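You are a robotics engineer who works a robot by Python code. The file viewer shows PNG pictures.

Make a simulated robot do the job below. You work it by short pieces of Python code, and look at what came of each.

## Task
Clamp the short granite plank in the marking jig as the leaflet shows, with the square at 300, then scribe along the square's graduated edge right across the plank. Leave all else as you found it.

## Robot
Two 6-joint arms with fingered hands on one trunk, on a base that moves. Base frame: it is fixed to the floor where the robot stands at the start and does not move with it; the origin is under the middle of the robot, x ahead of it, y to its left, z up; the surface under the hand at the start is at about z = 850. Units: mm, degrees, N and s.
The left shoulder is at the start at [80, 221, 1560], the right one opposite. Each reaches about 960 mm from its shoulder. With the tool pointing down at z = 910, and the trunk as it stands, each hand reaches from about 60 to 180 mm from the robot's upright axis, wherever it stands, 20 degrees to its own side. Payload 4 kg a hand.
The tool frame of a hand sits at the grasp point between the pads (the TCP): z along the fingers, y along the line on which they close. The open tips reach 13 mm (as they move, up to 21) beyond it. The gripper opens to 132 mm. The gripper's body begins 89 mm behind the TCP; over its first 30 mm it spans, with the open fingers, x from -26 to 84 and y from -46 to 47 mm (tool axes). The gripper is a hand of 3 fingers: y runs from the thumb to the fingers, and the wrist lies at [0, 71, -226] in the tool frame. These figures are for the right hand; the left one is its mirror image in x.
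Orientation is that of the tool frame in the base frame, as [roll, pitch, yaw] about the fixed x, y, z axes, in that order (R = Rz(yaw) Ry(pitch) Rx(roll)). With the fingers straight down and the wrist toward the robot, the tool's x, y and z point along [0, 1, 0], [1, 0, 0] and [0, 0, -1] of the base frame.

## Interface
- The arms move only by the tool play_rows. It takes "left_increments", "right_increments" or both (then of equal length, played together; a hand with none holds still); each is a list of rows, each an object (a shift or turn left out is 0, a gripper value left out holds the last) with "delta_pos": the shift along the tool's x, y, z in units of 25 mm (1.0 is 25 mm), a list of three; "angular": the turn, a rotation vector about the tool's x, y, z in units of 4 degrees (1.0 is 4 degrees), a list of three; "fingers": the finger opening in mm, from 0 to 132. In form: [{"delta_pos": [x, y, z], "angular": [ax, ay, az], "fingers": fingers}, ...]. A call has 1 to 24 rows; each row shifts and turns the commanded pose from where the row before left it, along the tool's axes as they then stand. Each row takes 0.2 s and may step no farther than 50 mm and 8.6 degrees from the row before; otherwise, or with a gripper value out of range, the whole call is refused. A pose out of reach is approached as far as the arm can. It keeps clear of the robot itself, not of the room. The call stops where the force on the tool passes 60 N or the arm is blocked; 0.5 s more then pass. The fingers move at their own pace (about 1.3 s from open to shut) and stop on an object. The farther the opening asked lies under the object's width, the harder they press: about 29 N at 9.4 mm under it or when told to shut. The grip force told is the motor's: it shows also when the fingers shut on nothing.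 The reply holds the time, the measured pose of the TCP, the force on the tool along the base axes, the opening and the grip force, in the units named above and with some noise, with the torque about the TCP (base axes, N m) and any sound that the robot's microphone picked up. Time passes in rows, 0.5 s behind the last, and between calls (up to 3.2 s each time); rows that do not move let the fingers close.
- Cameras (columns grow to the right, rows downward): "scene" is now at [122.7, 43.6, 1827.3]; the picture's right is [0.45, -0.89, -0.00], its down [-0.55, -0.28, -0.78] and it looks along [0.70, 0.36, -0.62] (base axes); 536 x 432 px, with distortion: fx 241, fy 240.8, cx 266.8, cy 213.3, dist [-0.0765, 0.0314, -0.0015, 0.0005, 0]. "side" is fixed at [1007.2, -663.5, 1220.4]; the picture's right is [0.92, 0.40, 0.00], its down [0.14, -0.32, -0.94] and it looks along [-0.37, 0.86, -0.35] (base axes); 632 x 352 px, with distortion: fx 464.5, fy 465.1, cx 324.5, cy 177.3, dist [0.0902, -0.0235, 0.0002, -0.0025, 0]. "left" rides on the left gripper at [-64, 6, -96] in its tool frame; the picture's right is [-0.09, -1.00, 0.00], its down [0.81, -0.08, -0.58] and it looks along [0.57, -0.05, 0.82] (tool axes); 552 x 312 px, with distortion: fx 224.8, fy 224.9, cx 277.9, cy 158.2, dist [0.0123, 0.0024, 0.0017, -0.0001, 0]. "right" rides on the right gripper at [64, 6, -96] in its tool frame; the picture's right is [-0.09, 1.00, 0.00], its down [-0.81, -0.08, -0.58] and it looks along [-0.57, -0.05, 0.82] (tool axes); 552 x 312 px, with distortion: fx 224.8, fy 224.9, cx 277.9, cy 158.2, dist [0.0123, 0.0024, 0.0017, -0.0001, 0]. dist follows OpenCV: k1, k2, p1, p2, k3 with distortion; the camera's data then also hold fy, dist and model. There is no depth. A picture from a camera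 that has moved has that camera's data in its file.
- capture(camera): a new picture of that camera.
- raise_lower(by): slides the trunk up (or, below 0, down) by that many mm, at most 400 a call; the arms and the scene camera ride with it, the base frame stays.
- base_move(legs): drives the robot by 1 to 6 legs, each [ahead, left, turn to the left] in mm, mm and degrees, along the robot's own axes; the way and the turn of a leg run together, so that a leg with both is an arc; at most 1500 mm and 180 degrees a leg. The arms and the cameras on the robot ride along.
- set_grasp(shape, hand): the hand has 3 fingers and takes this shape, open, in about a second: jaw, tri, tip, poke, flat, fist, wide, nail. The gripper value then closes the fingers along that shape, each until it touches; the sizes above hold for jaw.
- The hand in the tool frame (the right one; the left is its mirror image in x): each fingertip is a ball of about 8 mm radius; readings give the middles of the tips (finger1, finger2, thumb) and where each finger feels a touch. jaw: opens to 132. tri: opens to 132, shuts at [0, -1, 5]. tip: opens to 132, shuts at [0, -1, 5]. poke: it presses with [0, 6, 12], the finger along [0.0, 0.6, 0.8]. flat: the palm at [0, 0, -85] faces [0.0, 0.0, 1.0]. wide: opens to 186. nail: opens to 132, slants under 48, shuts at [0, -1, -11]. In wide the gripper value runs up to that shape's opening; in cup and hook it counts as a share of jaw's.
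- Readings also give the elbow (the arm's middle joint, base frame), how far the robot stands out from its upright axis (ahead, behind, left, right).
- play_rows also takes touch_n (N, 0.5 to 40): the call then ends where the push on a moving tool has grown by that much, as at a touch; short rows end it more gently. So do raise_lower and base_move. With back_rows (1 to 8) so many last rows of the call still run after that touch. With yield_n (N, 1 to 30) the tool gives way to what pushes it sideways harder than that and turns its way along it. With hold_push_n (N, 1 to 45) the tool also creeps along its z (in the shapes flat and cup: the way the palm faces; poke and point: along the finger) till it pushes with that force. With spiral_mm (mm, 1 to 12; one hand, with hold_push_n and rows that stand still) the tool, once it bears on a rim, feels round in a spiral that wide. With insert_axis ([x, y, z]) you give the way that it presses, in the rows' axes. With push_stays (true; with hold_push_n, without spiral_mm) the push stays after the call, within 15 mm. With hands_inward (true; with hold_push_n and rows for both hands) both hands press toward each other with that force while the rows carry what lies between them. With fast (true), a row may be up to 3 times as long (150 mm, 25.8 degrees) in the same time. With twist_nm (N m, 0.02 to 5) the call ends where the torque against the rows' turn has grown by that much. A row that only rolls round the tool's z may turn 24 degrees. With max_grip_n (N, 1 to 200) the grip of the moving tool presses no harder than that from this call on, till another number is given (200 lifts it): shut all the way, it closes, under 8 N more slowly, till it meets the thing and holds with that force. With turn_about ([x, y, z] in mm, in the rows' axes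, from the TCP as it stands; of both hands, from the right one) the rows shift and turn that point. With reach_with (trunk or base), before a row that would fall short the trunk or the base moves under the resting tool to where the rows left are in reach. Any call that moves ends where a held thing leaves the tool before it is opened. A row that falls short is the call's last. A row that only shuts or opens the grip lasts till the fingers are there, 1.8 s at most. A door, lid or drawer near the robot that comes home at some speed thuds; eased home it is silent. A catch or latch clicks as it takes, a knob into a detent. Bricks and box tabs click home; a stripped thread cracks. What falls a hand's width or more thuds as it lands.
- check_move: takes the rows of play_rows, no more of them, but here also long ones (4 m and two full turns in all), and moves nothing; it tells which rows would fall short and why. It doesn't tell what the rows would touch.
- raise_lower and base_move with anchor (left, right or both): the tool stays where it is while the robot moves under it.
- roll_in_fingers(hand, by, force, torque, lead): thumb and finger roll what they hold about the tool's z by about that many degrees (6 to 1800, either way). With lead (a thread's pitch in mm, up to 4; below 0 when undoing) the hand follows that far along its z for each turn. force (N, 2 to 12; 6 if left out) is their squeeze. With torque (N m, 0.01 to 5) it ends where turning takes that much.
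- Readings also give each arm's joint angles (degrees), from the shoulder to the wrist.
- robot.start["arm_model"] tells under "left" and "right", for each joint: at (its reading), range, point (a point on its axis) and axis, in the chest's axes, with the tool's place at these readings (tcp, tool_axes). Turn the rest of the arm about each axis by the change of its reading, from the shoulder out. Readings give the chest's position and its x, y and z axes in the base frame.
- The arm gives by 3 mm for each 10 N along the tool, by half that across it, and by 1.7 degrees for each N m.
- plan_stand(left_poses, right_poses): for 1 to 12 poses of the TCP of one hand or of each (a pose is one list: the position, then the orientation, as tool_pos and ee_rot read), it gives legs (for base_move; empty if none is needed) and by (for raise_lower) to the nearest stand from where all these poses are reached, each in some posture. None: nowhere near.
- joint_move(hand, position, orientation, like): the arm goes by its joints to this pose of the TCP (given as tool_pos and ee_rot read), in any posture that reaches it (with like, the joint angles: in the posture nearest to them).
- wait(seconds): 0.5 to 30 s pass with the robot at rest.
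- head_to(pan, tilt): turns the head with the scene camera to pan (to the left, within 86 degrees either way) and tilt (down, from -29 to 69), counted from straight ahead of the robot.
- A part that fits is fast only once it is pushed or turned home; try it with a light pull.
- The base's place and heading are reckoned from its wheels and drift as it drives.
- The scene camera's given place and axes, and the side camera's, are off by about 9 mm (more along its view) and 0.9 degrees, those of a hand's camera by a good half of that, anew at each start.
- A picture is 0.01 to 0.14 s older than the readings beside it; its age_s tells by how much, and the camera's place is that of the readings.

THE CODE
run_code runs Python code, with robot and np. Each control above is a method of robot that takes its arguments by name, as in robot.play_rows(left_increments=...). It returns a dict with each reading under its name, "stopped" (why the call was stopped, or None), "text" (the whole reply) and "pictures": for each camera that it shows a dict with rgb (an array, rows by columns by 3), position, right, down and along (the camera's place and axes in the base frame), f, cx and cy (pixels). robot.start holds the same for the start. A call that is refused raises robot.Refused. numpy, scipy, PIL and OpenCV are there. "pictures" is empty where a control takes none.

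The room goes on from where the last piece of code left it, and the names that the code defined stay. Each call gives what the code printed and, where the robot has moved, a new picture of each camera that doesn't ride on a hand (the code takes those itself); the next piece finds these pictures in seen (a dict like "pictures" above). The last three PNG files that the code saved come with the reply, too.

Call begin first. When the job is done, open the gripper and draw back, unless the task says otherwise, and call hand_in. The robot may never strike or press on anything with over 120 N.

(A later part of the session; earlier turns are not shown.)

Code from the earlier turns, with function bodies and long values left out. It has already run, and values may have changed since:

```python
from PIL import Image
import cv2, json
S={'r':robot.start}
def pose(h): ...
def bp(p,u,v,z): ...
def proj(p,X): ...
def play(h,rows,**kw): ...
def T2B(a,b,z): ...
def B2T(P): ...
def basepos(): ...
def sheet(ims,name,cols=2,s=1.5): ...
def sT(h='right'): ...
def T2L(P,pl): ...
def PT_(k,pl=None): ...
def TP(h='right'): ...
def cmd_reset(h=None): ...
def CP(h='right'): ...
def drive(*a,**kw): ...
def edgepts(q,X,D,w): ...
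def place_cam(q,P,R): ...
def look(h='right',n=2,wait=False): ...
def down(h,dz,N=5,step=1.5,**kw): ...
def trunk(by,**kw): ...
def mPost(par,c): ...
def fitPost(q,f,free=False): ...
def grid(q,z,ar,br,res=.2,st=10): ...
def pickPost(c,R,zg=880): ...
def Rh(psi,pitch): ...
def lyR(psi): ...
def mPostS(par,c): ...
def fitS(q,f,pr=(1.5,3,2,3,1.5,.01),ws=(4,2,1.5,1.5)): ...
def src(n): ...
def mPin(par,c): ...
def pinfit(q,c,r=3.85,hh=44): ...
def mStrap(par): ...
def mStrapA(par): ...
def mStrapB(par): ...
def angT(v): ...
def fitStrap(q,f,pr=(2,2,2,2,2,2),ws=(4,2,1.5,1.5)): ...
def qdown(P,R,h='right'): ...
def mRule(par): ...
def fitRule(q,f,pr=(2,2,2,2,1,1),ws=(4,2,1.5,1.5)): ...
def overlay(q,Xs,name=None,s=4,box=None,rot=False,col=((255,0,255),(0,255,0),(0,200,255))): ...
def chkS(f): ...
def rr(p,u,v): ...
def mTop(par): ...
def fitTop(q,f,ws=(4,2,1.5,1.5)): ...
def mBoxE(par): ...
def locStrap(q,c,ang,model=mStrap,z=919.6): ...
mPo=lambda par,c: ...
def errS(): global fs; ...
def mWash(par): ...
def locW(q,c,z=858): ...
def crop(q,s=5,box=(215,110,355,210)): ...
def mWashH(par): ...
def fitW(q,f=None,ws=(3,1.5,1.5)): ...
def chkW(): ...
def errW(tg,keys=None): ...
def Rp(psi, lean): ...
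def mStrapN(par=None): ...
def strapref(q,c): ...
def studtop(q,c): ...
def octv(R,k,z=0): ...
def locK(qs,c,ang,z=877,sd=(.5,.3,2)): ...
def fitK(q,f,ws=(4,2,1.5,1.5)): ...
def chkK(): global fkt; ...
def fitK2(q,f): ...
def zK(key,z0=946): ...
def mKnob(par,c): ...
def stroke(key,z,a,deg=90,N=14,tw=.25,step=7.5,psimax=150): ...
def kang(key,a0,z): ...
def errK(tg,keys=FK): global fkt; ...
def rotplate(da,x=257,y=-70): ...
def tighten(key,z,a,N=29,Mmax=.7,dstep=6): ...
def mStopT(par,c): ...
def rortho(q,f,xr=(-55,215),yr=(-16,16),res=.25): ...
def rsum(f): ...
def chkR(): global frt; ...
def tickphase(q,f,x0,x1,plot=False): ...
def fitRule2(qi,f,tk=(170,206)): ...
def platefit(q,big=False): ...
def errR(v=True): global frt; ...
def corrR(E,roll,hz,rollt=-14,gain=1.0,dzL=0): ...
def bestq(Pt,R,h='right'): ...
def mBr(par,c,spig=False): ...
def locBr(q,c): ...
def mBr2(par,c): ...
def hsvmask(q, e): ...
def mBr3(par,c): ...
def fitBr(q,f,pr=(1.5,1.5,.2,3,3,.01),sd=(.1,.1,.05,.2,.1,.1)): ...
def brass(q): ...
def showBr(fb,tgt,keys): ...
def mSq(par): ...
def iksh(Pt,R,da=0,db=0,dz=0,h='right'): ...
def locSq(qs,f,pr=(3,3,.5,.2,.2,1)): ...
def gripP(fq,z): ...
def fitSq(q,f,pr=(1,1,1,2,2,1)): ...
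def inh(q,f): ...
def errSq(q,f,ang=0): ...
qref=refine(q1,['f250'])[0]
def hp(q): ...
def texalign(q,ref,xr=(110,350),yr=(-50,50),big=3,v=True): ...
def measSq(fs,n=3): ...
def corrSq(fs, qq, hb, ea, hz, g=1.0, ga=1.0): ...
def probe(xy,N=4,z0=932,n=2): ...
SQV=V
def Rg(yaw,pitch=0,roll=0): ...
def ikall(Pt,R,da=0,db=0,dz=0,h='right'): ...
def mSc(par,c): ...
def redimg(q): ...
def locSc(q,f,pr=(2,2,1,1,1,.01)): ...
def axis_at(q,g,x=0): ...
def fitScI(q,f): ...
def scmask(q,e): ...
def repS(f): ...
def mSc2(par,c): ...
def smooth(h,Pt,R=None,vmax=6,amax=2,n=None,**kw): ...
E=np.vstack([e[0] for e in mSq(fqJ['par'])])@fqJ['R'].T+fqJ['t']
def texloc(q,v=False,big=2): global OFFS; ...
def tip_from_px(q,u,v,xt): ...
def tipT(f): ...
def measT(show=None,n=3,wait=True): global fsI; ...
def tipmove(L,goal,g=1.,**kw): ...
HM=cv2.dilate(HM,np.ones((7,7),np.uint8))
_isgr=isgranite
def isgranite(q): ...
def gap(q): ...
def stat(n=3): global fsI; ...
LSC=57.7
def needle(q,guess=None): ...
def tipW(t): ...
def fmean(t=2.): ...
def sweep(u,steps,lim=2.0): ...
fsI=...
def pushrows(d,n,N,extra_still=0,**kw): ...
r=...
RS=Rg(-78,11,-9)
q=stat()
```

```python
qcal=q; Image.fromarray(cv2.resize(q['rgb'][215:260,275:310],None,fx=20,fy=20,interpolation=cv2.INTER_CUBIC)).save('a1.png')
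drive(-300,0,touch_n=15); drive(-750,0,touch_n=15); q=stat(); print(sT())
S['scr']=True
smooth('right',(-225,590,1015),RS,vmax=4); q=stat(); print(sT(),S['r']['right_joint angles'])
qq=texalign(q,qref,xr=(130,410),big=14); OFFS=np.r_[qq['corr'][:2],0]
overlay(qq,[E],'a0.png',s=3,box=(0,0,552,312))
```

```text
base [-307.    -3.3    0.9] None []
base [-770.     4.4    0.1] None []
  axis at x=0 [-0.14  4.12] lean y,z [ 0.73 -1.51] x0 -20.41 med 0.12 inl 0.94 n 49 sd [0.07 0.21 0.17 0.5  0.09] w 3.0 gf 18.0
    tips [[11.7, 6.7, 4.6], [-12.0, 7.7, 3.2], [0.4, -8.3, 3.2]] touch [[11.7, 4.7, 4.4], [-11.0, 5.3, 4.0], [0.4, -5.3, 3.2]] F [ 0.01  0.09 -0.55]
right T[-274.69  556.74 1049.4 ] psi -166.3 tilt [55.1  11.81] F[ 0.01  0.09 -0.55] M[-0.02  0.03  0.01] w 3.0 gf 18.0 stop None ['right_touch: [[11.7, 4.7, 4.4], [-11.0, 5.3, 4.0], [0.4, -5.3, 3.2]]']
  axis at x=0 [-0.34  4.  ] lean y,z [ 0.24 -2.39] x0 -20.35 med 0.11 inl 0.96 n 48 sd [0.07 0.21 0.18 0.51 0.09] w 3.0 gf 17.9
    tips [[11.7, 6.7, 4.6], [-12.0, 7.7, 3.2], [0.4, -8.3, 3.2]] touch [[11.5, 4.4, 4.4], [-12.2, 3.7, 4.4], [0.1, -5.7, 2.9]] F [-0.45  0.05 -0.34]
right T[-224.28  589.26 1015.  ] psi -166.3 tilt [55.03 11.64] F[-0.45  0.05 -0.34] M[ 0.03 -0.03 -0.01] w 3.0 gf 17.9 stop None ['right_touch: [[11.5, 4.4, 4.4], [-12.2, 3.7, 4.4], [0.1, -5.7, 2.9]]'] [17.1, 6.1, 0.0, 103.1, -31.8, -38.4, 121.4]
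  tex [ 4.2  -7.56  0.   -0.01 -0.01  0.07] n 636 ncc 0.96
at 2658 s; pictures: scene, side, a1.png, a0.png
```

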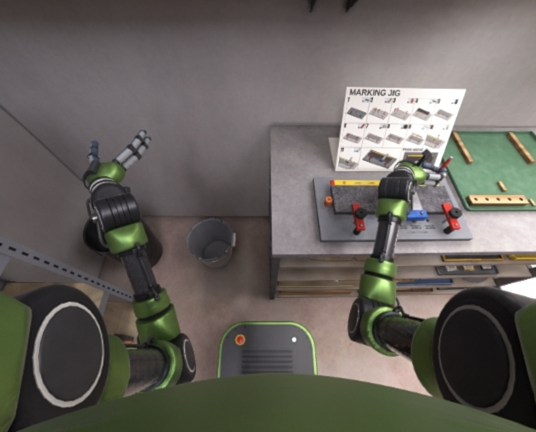

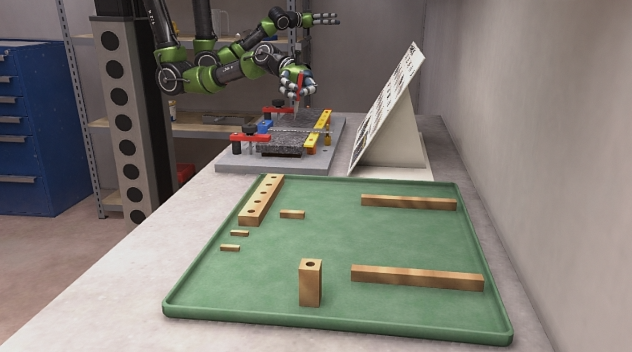

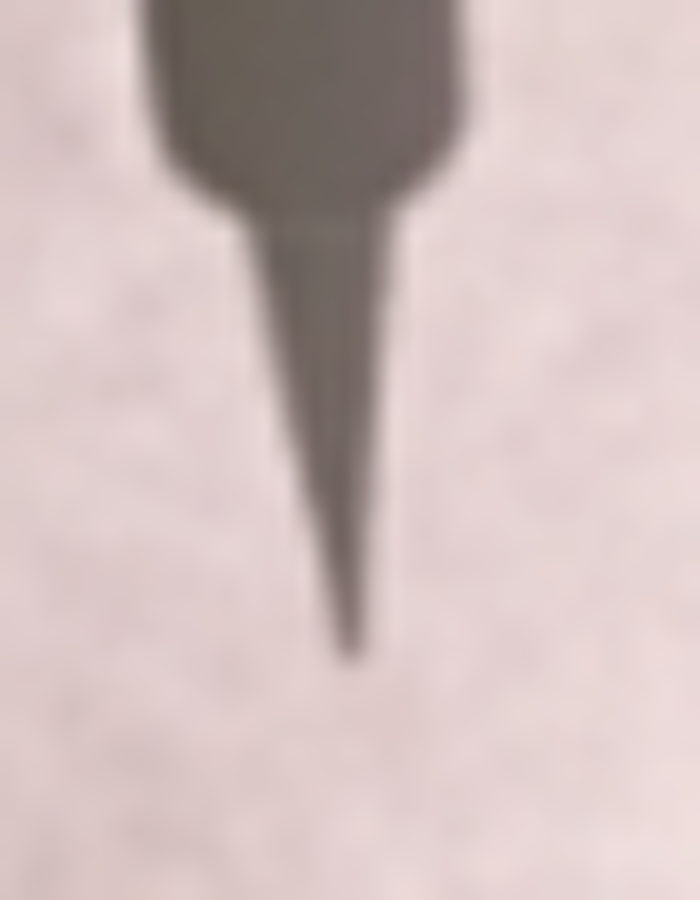

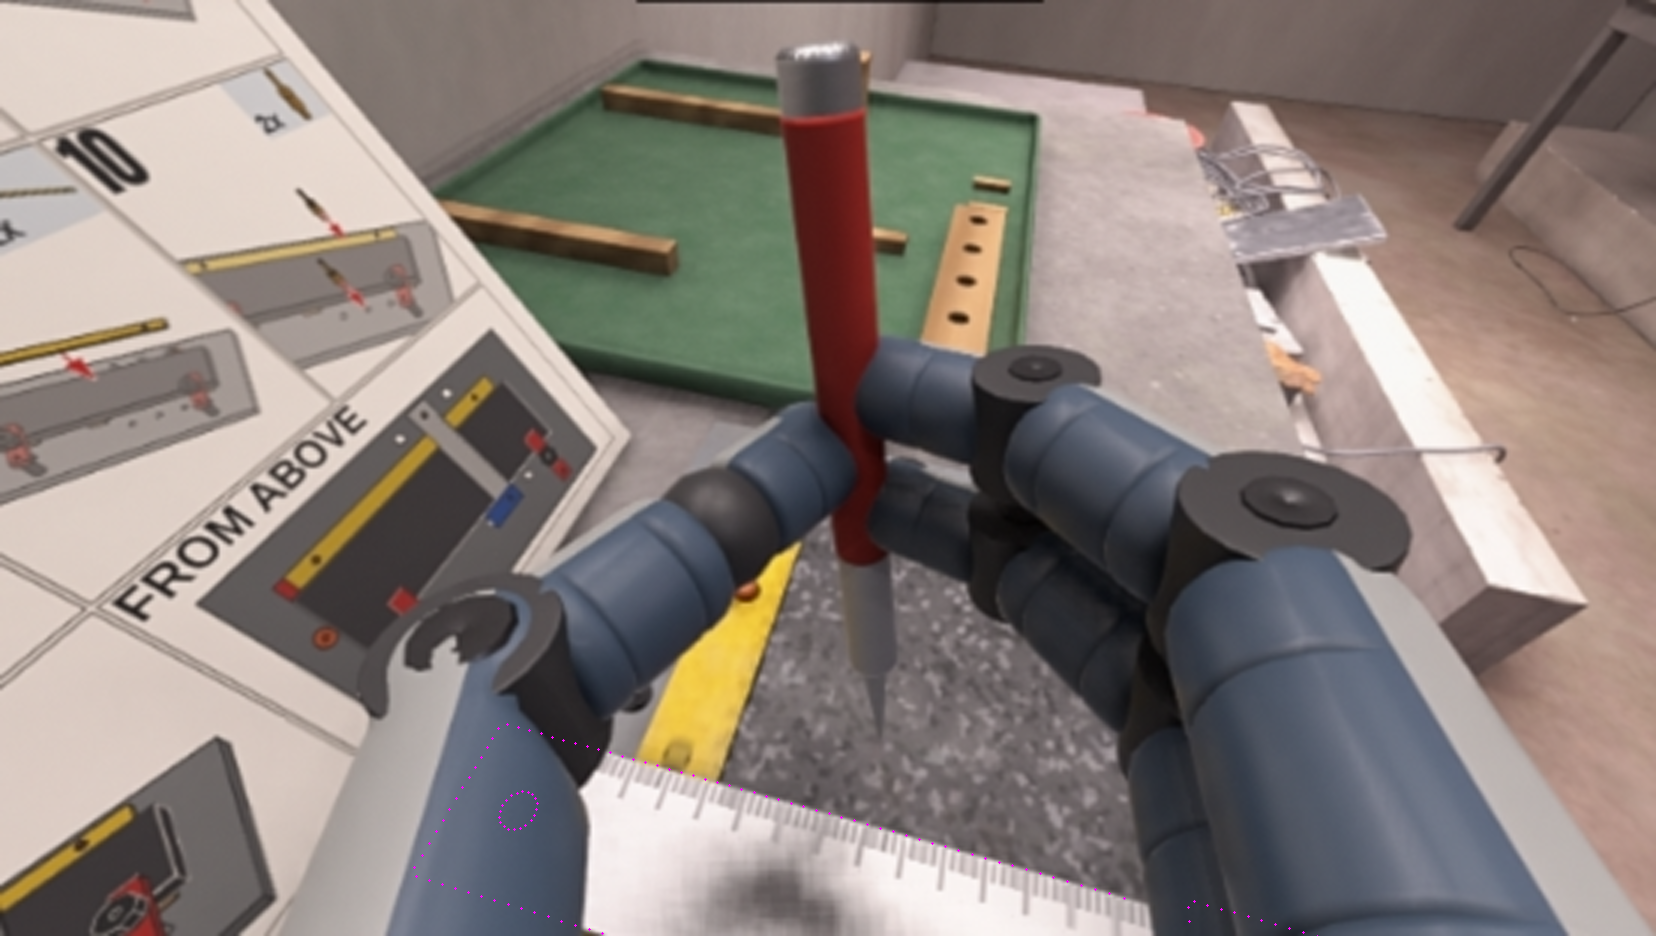

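```python
REF2=dict(SQV[3]); REF2['noHM']=True; qref['noHM']=True
def isgranite(q):
    m=_isgr(q)
    if S.get('scr') and not q.get('noHM'): m=m&(HM==0)
    if q is not qref:
        sq=np.zeros((312,552),np.uint8)
        uv=proj(q,np.array([T2B(*PT_((x,y,910))) for x,y in [(259,-60),(304,-60),(304,70),(259,70)]]))
        if np.all(np.abs(uv)<3000): cv2.fillPoly(sq,[np.round(uv).astype(np.int32)],1)
        m=m&(sq==0)
    return m
def texloc(q,v=False,big=2):
    global OFFS
    q0=place_cam(q,q['tp']+T2B(*OFFS),q['tR']); qq=texalign(q0,REF2,xr=(305,400),yr=(-52,52),big=big,v=v); OFFS=OFFS+np.r_[qq['corr'][:2]*.3,0]; return qq
F0=fitScI(qcal,fsI); TIP0=tip_from_px(qcal,291.9,247.6,-20.5-LSC); print(TIP0)
def measT(n=3,wait=True):
    global fsI
    q=look(n=n,wait=wait); fsI=fitScI(q,fsI); qq=texloc(q); t=tipT(fsI); X=B2T(qq['tp']+qq['tR']@t); L=np.r_[T2L(X,S['pl']),X[2]]
    ys=[y for y in np.arange(-52,75,2.) if 4<abs(y-L[1])<35]
    Xe=np.array([T2B(*PT_((299.5,y,911.2))) for y in ys]); De=np.tile(T2B(*(PT_((0,1,0))-PT_((0,0,0)))),(len(ys),1))
    e,nn,ok=edgepts(qq,Xe,De,3); xs=[T2L(B2T(bp(qq,u,v,911.2)),S['pl'])[0] for (u,v),k in zip(e,ok) if k]
    xe=np.median(xs) if xs else np.nan
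    print('tip',L,'edge %.2f (%d)'%(xe,len(xs)),'dy %.2f x0 %.2f leanz %.1f'%(t[1]-TIP0[1],fsI['t'][0],np.degrees(fsI['R'][2,2])),'ncc %.2f'%qq['ncc'],'F',B2T(S['r'].get('right_mean force',S['r']['right_force'])),'TCP',TP())
    ed=np.array([T2B(*PT_((x,y,908))) for y in (55.1,-54.9) for x in np.arange(303,330,2.)])
    im=overlay(qq,[(qq['tp']+qq['tR']@t)[None],ed],s=7,box=(240,180,340,290)); return L,xe,qq,im
ims=[]
L,xe,qq,im=measT(); print(qq['corr']); tipmove(L,(303,45,918),vmax=3)
L,xe,qq,im=measT(); ims.append(im); tipmove(L,(xe+2.0,45,913),vmax=2)
L,xe,qq,im=measT(); ims.append(im)
sheet(ims,'a0.png',2,1)
```

```text
[-78.2   -1.46   2.47]
tip [308.31  16.97 937.97] edge 299.67 (31) dy 0.09 x0 -20.37 leanz -2.3 ncc 0.78 F [-0.03 -0.24 -0.59] TCP [-224.3   589.17 1015.  ]
[-0.    0.11  0.09  0.03 -0.11  0.12]
tip [303.34  43.99 916.99] edge 299.76 (29) dy -0.46 x0 -20.37 leanz -2.0 ncc 0.71 F [-0.07  0.18 -0.57] TCP [-229.06  616.76  992.8 ]
tip [301.04  45.21 913.35] edge 299.76 (28) dy -0.42 x0 -20.40 leanz -1.9 ncc 0.69 F [ 0.15 -0.17 -0.19] TCP [-232.15  617.25  990.4 ]
at 2664 s; pictures: scene, side, a0.png
```

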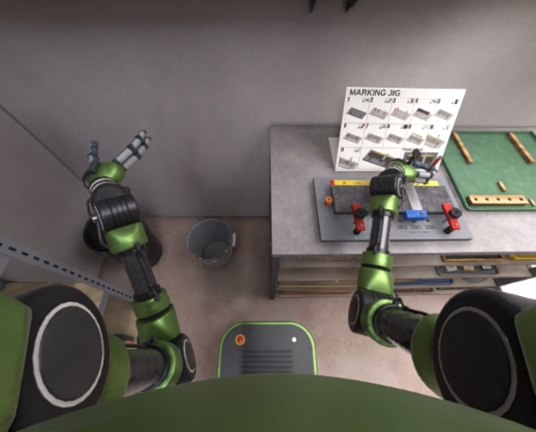

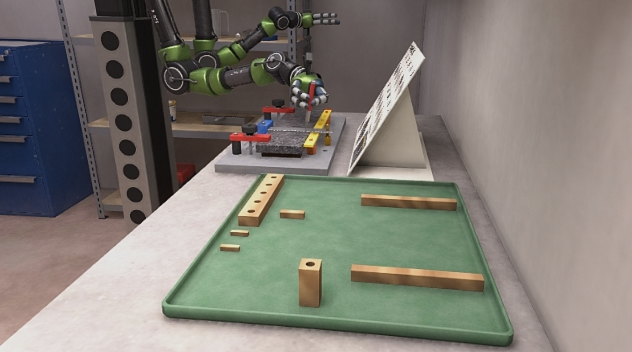

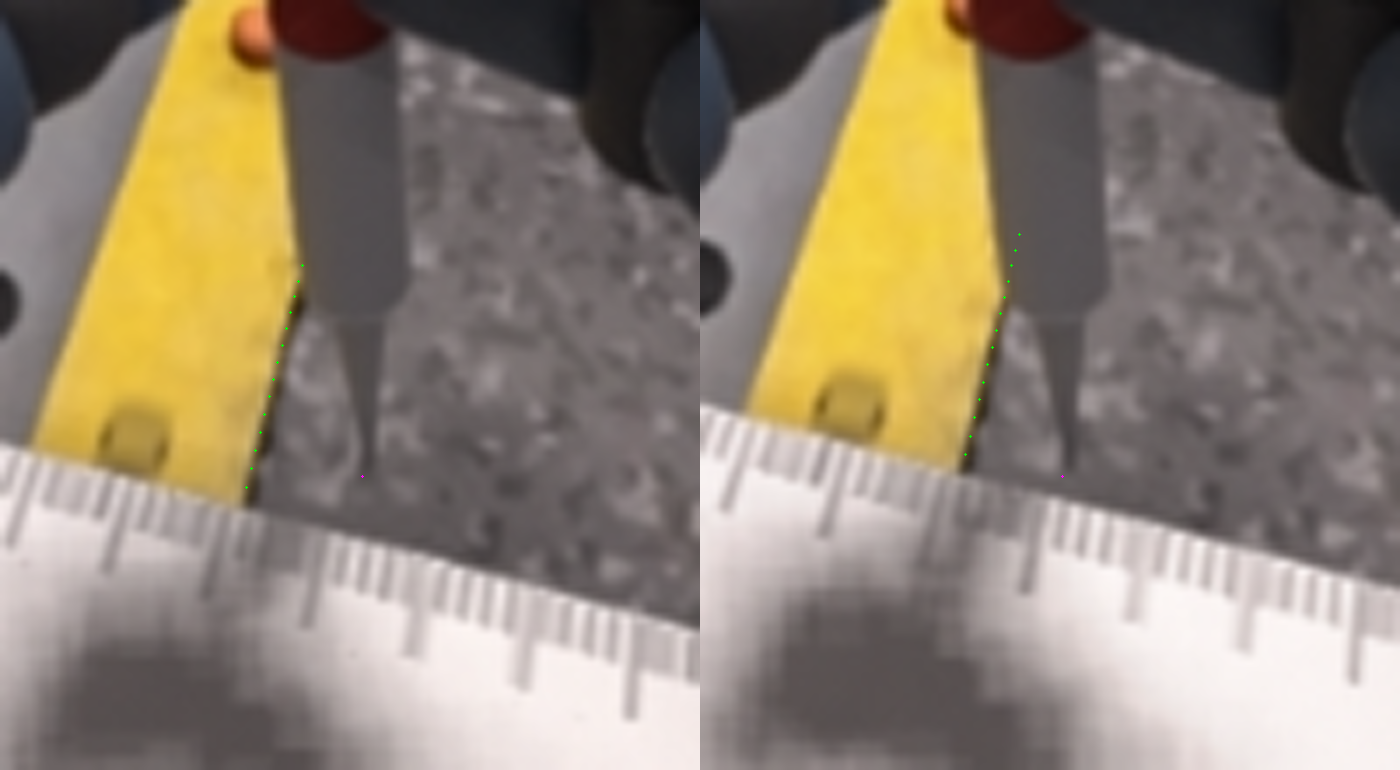

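```python
ims=[]
tipmove(L,(xe+1.8,48,909.4),vmax=1.5); L,xe,qq,im=measT()
if L[2]>909.9: tipmove(L,(xe+1.5,48,909.2),vmax=1.5); L,xe,qq,im=measT()
ims.append(im)
tipmove(L,(xe-1.2,49,min(L[2],909.3)),vmax=1.); L,xe,qq,im=measT(); ims.append(im)
r=pushrows((0,0,0),1,2.0,9); L,xe,qq,im=measT(); ims.append(im)
sheet(ims,'a0.png',3,.9); print(sT())
```

```text
tip [302.08  48.21 908.65] edge 299.84 (27) dy 0.12 x0 -20.41 leanz -1.8 ncc 0.69 F [ 0.2   0.3  -0.63] TCP [-231.1  620.8  985.5]
tip [298.98  48.72 910.24] edge 299.84 (27) dy 0.04 x0 -20.34 leanz -2.3 ncc 0.76 F [-0.34  0.28 -0.16] TCP [-234.64  620.81  987.3 ]
tip [298.73  48.3  907.87] edge 299.50 (27) dy 0.35 x0 -20.10 leanz -2.1 ncc 0.65 F [0.36 0.41 2.64] TCP [-234.16  619.62  984.5 ]
right T[-234.16  619.62  984.5 ] psi -166.3 tilt [55.01 11.62] F[0.36 0.41 2.64] M[-0.   -0.01 -0.03] w 2.6 gf 18.2 stop None ['right_touch: [[12.0, 4.2, 3.7], [-11.3, 5.0, 4.1], [0.4, -4.7, 3.5]]']
at 2671 s; pictures: scene, side, a0.png
```

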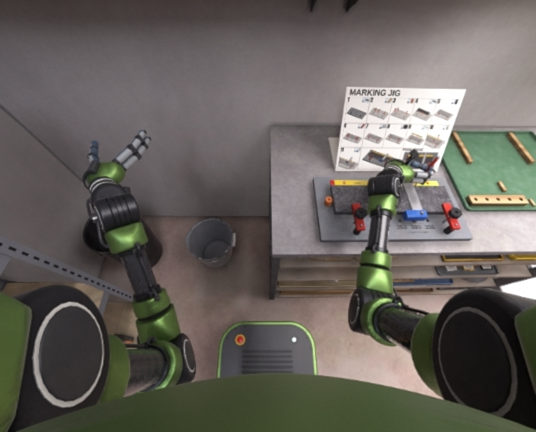

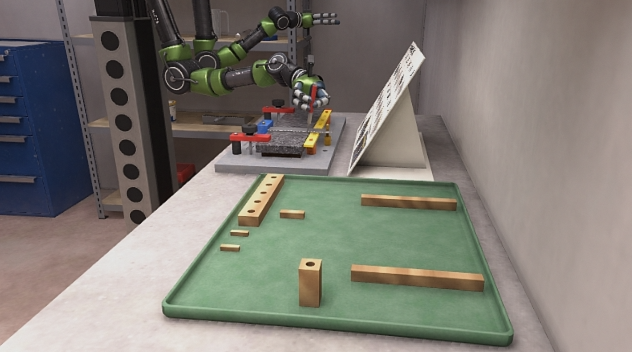

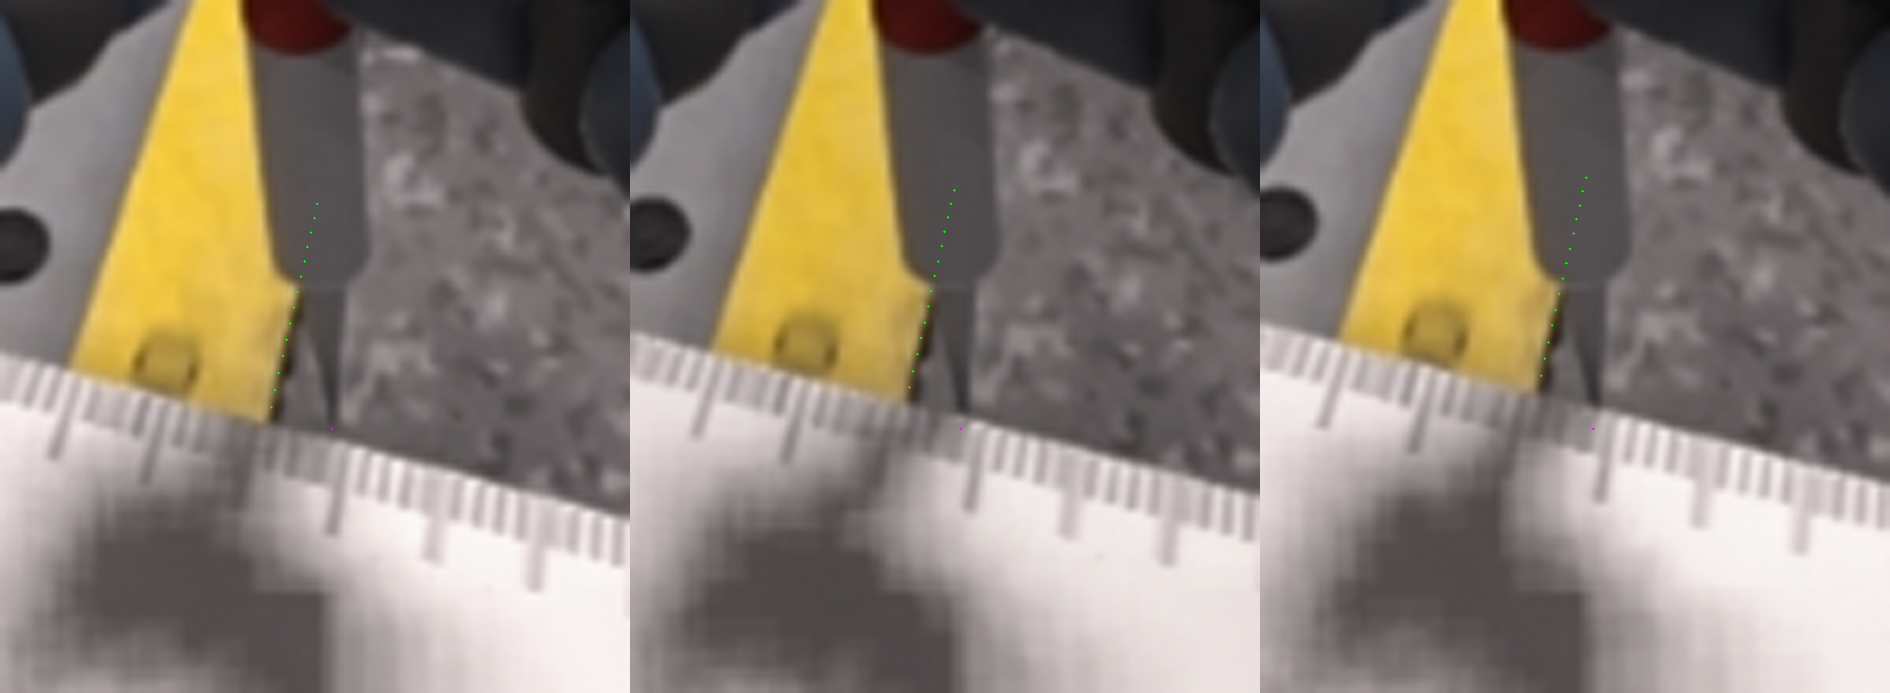

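```python
ims=[]
UY=PT_((0,1,0))-PT_((0,0,0)); UX=PT_((1,0,0))-PT_((0,0,0))
r=pushrows(UY*4.5,8,3.0,2); L,xe,qq,im=measT(); ims.append(im)
sheet(ims,'a0.png',1,1.2); print(sT())
```

```text
tip [299.37  48.96 907.98] edge 299.16 (27) dy 4.19 x0 -20.26 leanz -0.9 ncc 0.75 F [ 0.57 -0.08  2.58] TCP [-233.4   626.07  983.8 ]
right T[-233.4   626.07  983.8 ] psi -166.1 tilt [55.   11.83] F[ 0.57 -0.08  2.58] M[-0.07  0.01  0.01] w 3.3 gf 18.3 stop None ['right_touch: [[12.2, 3.9, 4.6], [-11.5, 4.9, 3.8], [0.2, -5.0, 2.8]]']
at 2674 s; pictures: scene, side, a0.png
```

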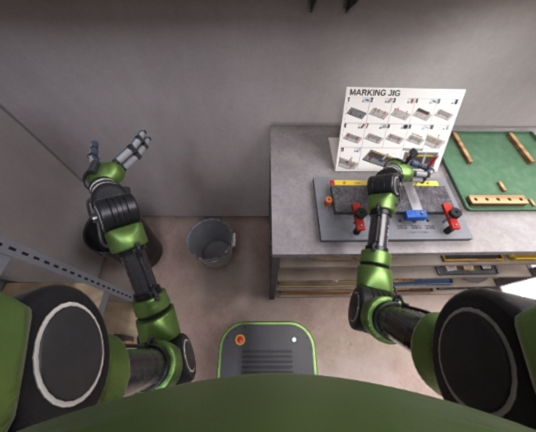

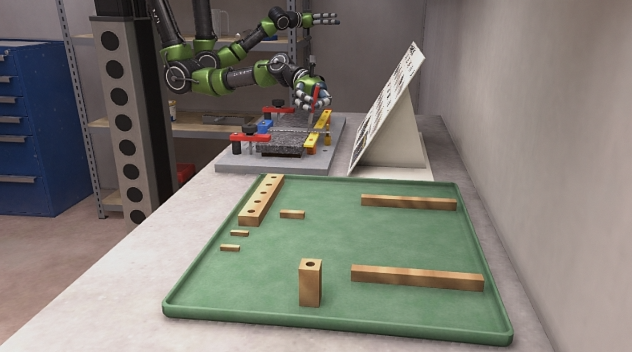

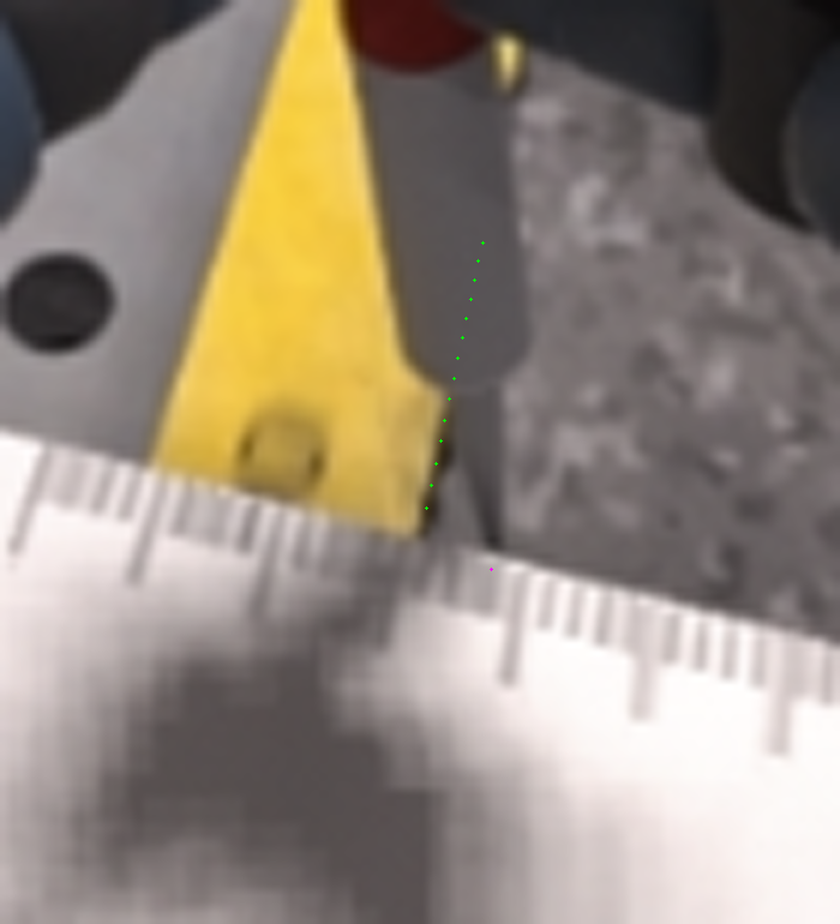

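```python
ims=[]
for i in range(4):
    d=min(3.0,(53.9-L[1])*.75)
    if d<.5: break
    r=pushrows(UY*d,6,3.0,2); L,xe,qq,im=measT(); ims.append(im)
sheet(ims[-2:],'a0.png',2,1.2); print(sT())
```

```text
tip [299.74  49.98 906.95] edge 299.16 (26) dy 5.71 x0 -20.27 leanz -0.7 ncc 0.70 F [ 0.54 -0.38  2.7 ] TCP [-234.13  628.17  983.5 ]
tip [299.78  51.52 906.92] edge 298.66 (25) dy 6.92 x0 -20.34 leanz -0.5 ncc 0.82 F [ 0.49 -0.89  1.45] TCP [-234.22  630.69  981.3 ]
tip [300.21  52.33 906.77] edge 298.65 (25) dy 8.03 x0 -20.23 leanz -0.1 ncc 0.69 F [ 0.81 -0.45  2.54] TCP [-233.64  632.3   983.2 ]
tip [300.08  53.5  906.7 ] edge 298.32 (24) dy 8.63 x0 -20.27 leanz 0.3 ncc 0.78 F [ 0.35 -0.78  2.88] TCP [-235.19  634.11  981.1 ]
right T[-235.19  634.11  981.1 ] psi -166.1 tilt [54.97 11.77] F[ 0.35 -0.78  2.88] M[-0.1   0.03  0.02] w 2.5 gf 18.6 stop None ['right_touch: [[10.8, 4.0, 4.3], [-12.7, 5.9, 4.4], [0.2, -4.9, 3.2]]']
at 2683 s; pictures: scene, side, a0.png
```

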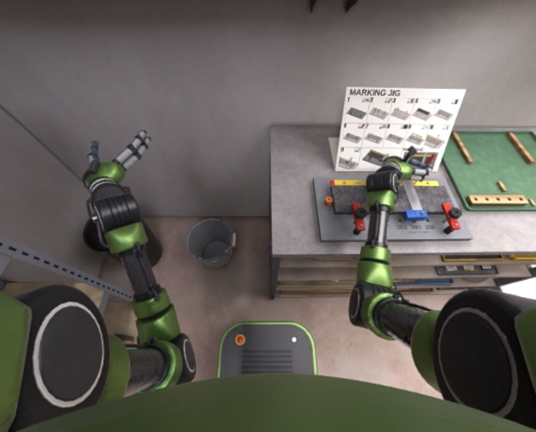

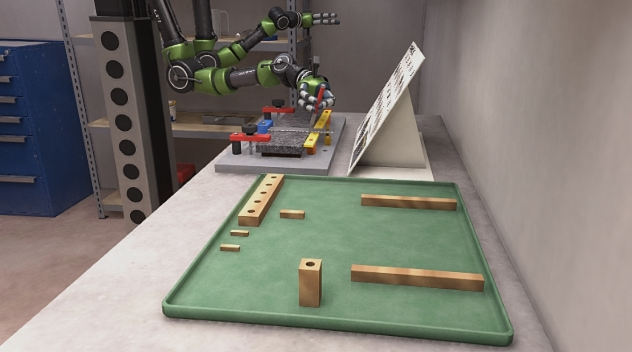

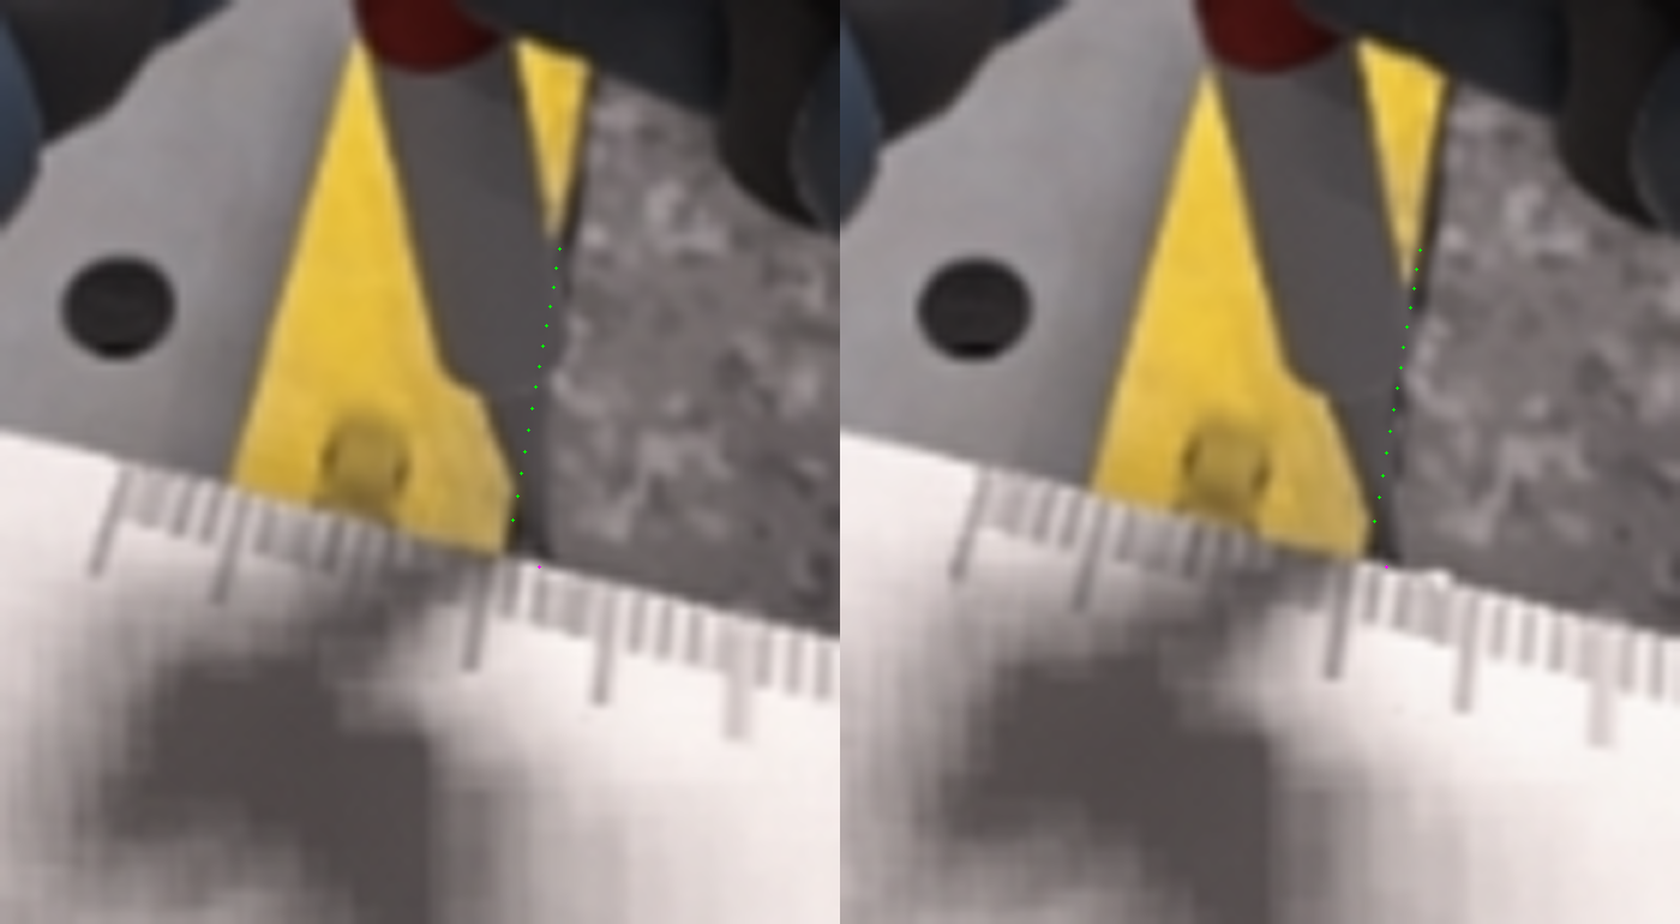

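```python
r=pushrows(-UY*8,8,3.5,0,push_stays=False); L,xe,qq,im0=measT()
r=pushrows(-UY*30,22,4.0,2); L,xe,qq,im=measT()
sheet([im0,im],'a0.png',2,1.2); print(sT())
```

```text
tip [299.39  52.9  907.  ] edge 298.31 (25) dy 1.03 x0 -20.33 leanz 0.5 ncc 0.79 F [1.11 0.52 3.17] TCP [-234.59  625.9   983.1 ]
tip [294.96  34.64 907.73] edge 298.97 (31) dy -10.22 x0 -19.71 leanz -3.5 ncc 0.54 F [-0.37  1.27  3.5 ] TCP [-236.04  596.71  986.  ]
right T[-236.04  596.71  986.  ] psi -166.3 tilt [55.02 11.75] F[-0.37  1.27  3.5 ] M[ 0.1   0.   -0.03] w 3.7 gf 18.4 stop None ['right_touch: [[12.2, 7.3, 4.0], [-10.7, 3.3, 3.8], [0.3, -4.3, 2.6]]']
at 2691 s; pictures: scene, side, a0.png
```

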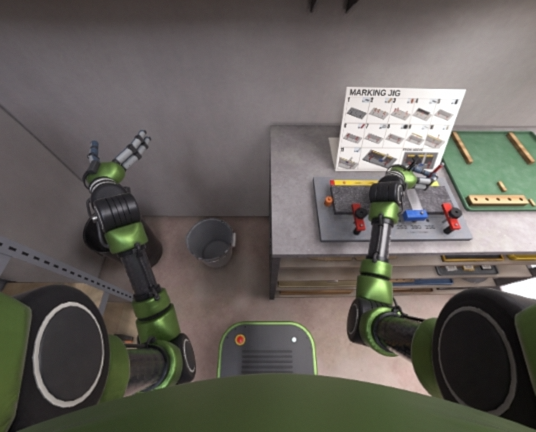

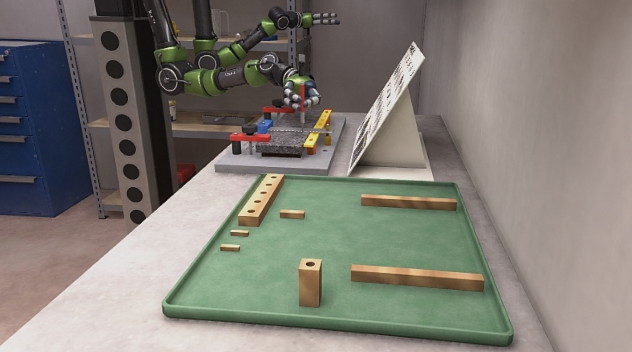

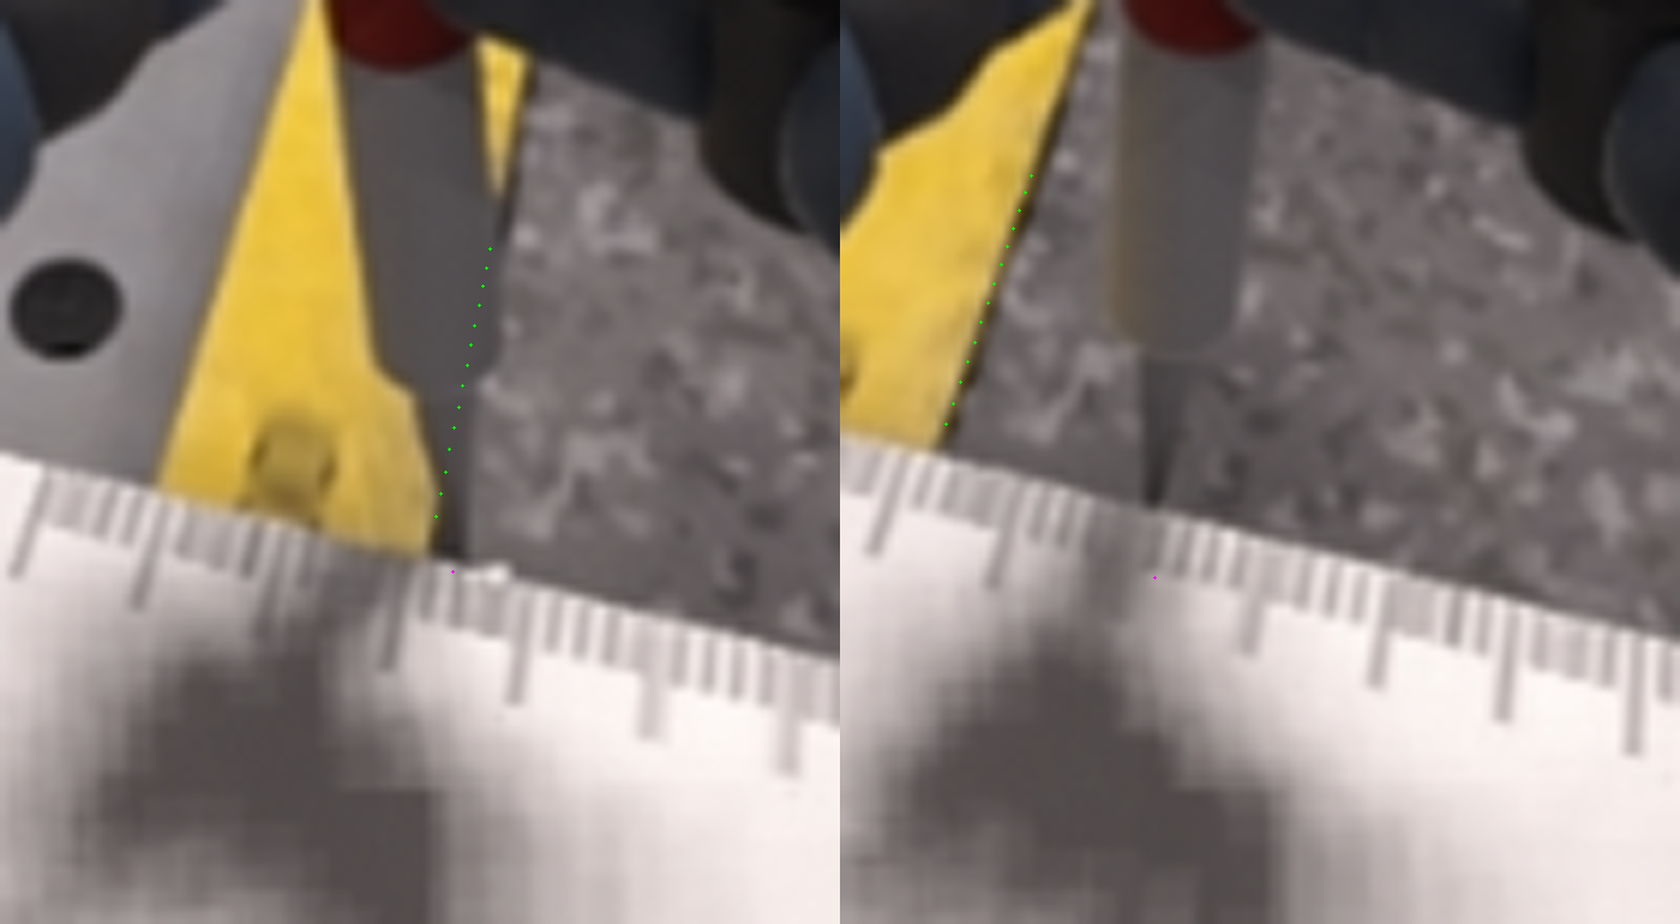

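```python
r=pushrows(-UY*40+UX*2.5,22,4.0,2); L,xe,qq,im0=measT(); print(sT())
if -55.0<L[1] and abs(L[2]-908)<2.5 and L[0]<300:
    d=min(42,L[1]+47)
    r=pushrows(-UY*d+UX*np.clip(297-L[0],-1,1.5),22,4.0,2); L,xe,qq,im=measT(); print(sT())
sheet([im0,im],'a0.png',2,1.2)
s=robot.capture(camera='side')['pictures']['side']
Image.fromarray(s['rgb'][85:165,235:345]).resize((1100,800),Image.LANCZOS).save('a1.png')
```

```text
tip [296.96  -8.14 908.8 ] edge 299.50 (31) dy -8.31 x0 -19.49 leanz -7.8 ncc 0.51 F [-0.52  1.04  3.6 ] TCP [-233.52  555.6   987.1 ]
right T[-233.52  555.6   987.1 ] psi -166.3 tilt [55.02 11.75] F[-0.52  1.04  3.6 ] M[0.09 0.05 0.02] w 3.2 gf 17.6 stop None ['right_touch: [[11.9, 6.2, 4.0], [-11.8, 3.6, 5.4], [0.3, -5.1, 3.3]]']
tip [297.47 -51.71 907.66] edge 299.23 (15) dy -3.67 x0 -18.49 leanz -15.5 ncc 0.70 F [-0.56  0.68  3.55] TCP [-235.4  515.8  984.8]
right T[-235.4  515.8  984.8] psi -166.1 tilt [55.   11.83] F[-0.56  0.68  3.55] M[ 0.07 -0.04 -0.01] w 2.9 gf 18.1 stop None ['right_touch: [[11.3, 4.5, 2.5], [-13.7, 2.9, 8.4], [-0.1, -4.8, 3.4]]']
at 2702 s; pictures: scene, side, a0.png, a1.png
```

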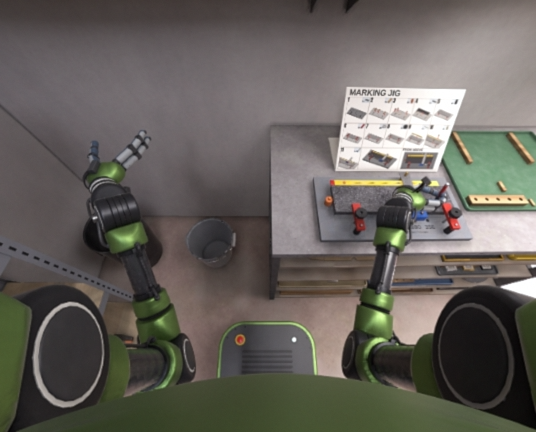

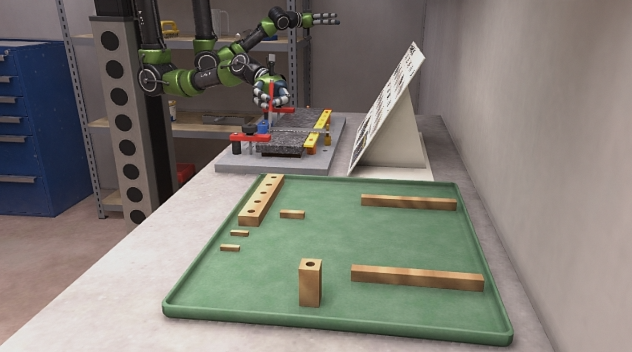

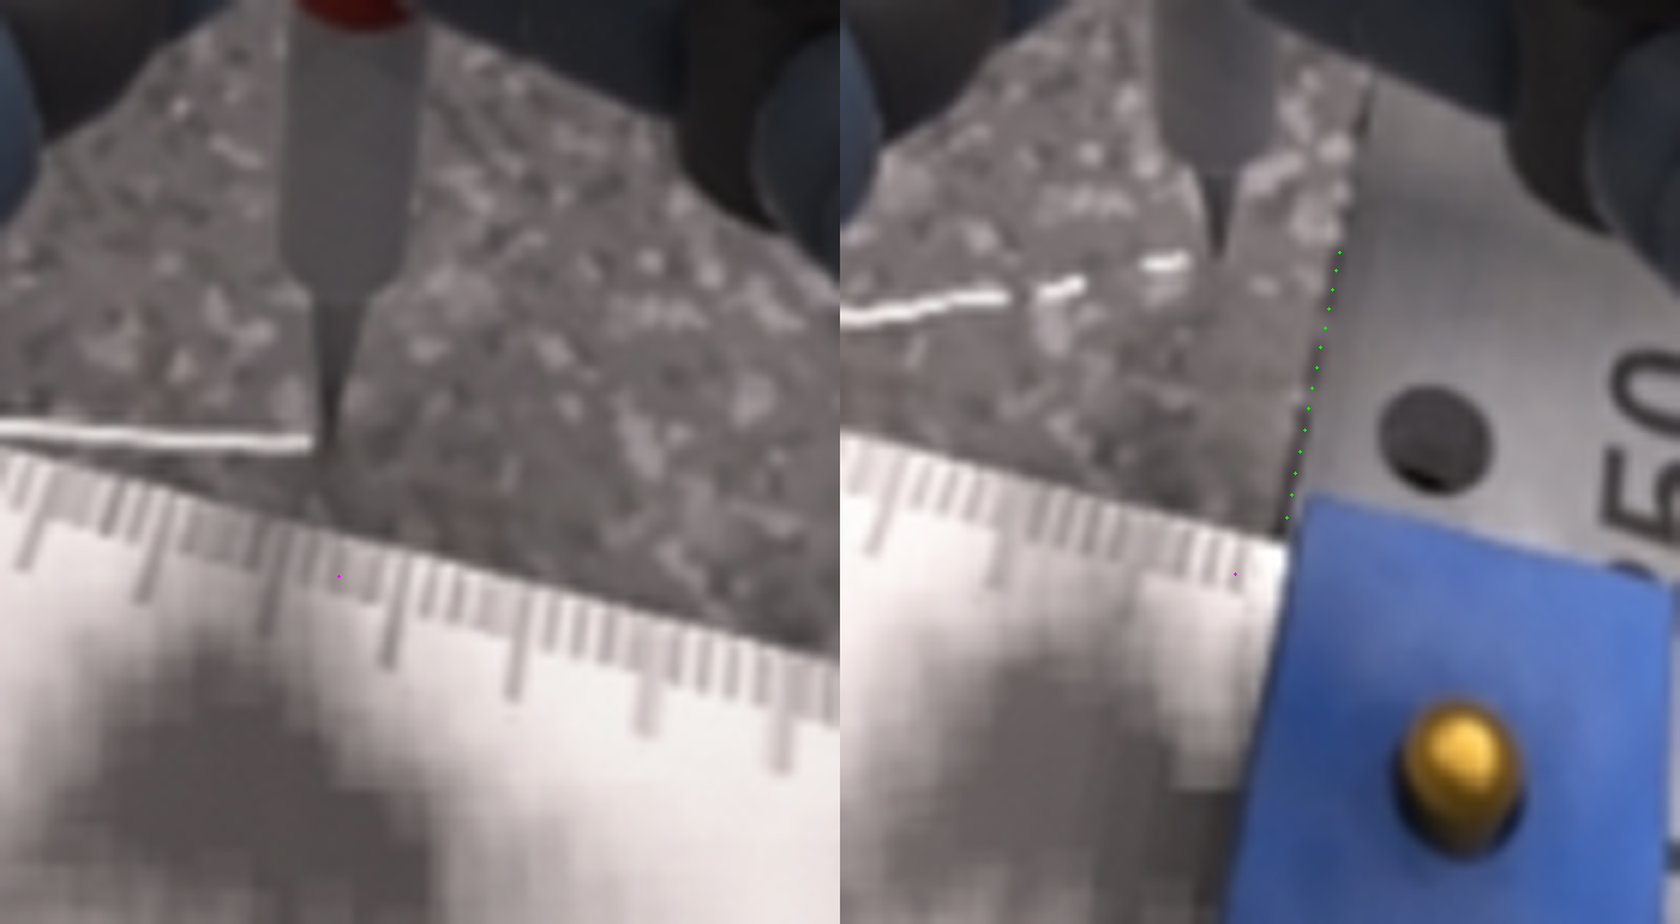

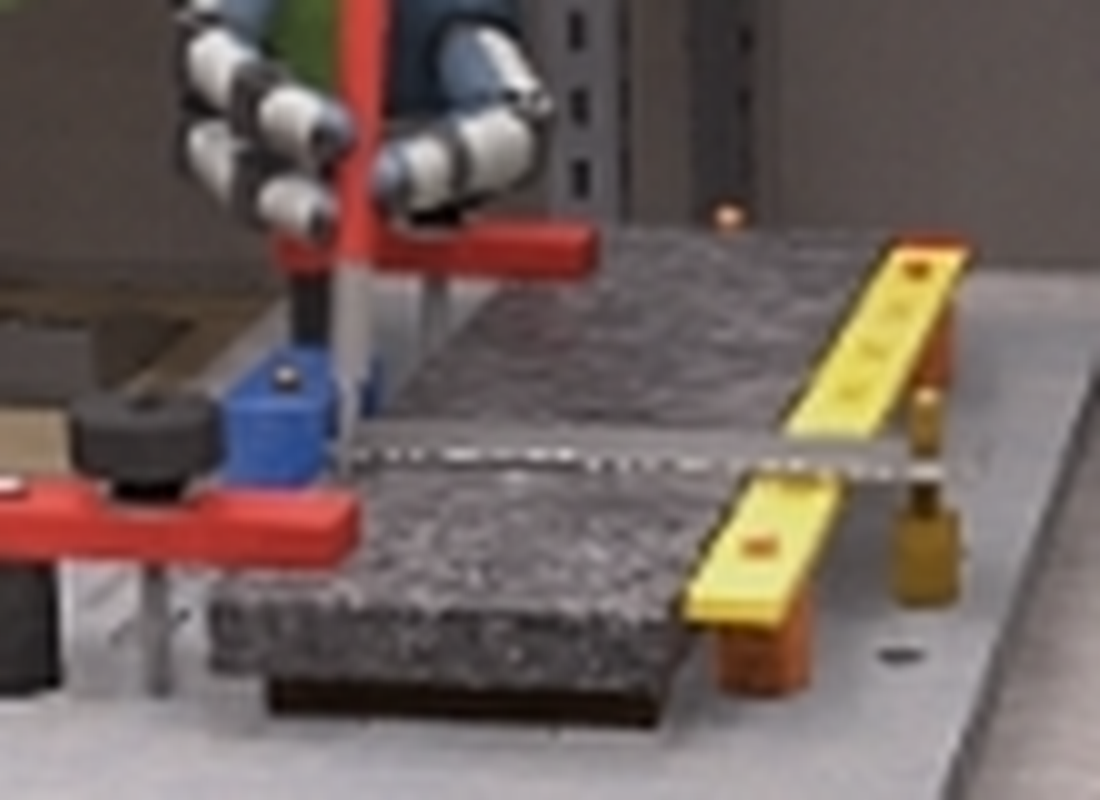

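```python
qbad=qq
smooth('right',CP()+[0,0,22],vmax=3); print(sT()); print(S['r']['right_fingertips'])
q=look(n=3,wait=True); Image.fromarray(q['rgb']).resize((1104,624),Image.LANCZOS).save('a0.png')
smooth('right',CP()+[0,45,0],vmax=3); q=look(n=3,wait=True); qq=texloc(q,v=True)
Image.fromarray(q['rgb']).resize((1104,624),Image.LANCZOS).save('a1.png')
Image.fromarray(grid(qq,908,(-280,-180),(480,630),res=.2)).save('a2.png'); print(sT())
```

```text
right T[-232.76  516.27 1005.6 ] psi -166.1 tilt [54.98 11.82] F[ 0.36  0.52 -0.6 ] M[0.01 0.01 0.02] w 3.8 gf 18.2 stop None ['right_touch: [[11.8, 4.7, 3.4], [-15.2, 4.4, 11.7], [0.4, -4.1, 2.7]]']
[[11.8, 7.6, 3.1], [-12.5, 6.4, 3.6], [0.0, -7.6, 2.2]]
  tex [-1.11  0.77  0.15 -0.18 -0.08  0.1 ] n 2183 ncc 0.55
right T[-232.81  560.82 1005.6 ] psi -166.3 tilt [55.03 11.62] F[ 0.31 -0.29 -0.75] M[0.01 0.02 0.03] w 3.2 gf 18.4 stop None ['right_touch: [[10.7, 4.7, 2.6], [-15.3, 4.0, 12.0], [0.2, -3.9, 4.3]]']
at 2711 s; pictures: scene, side, a0.png, a1.png, a2.png
```

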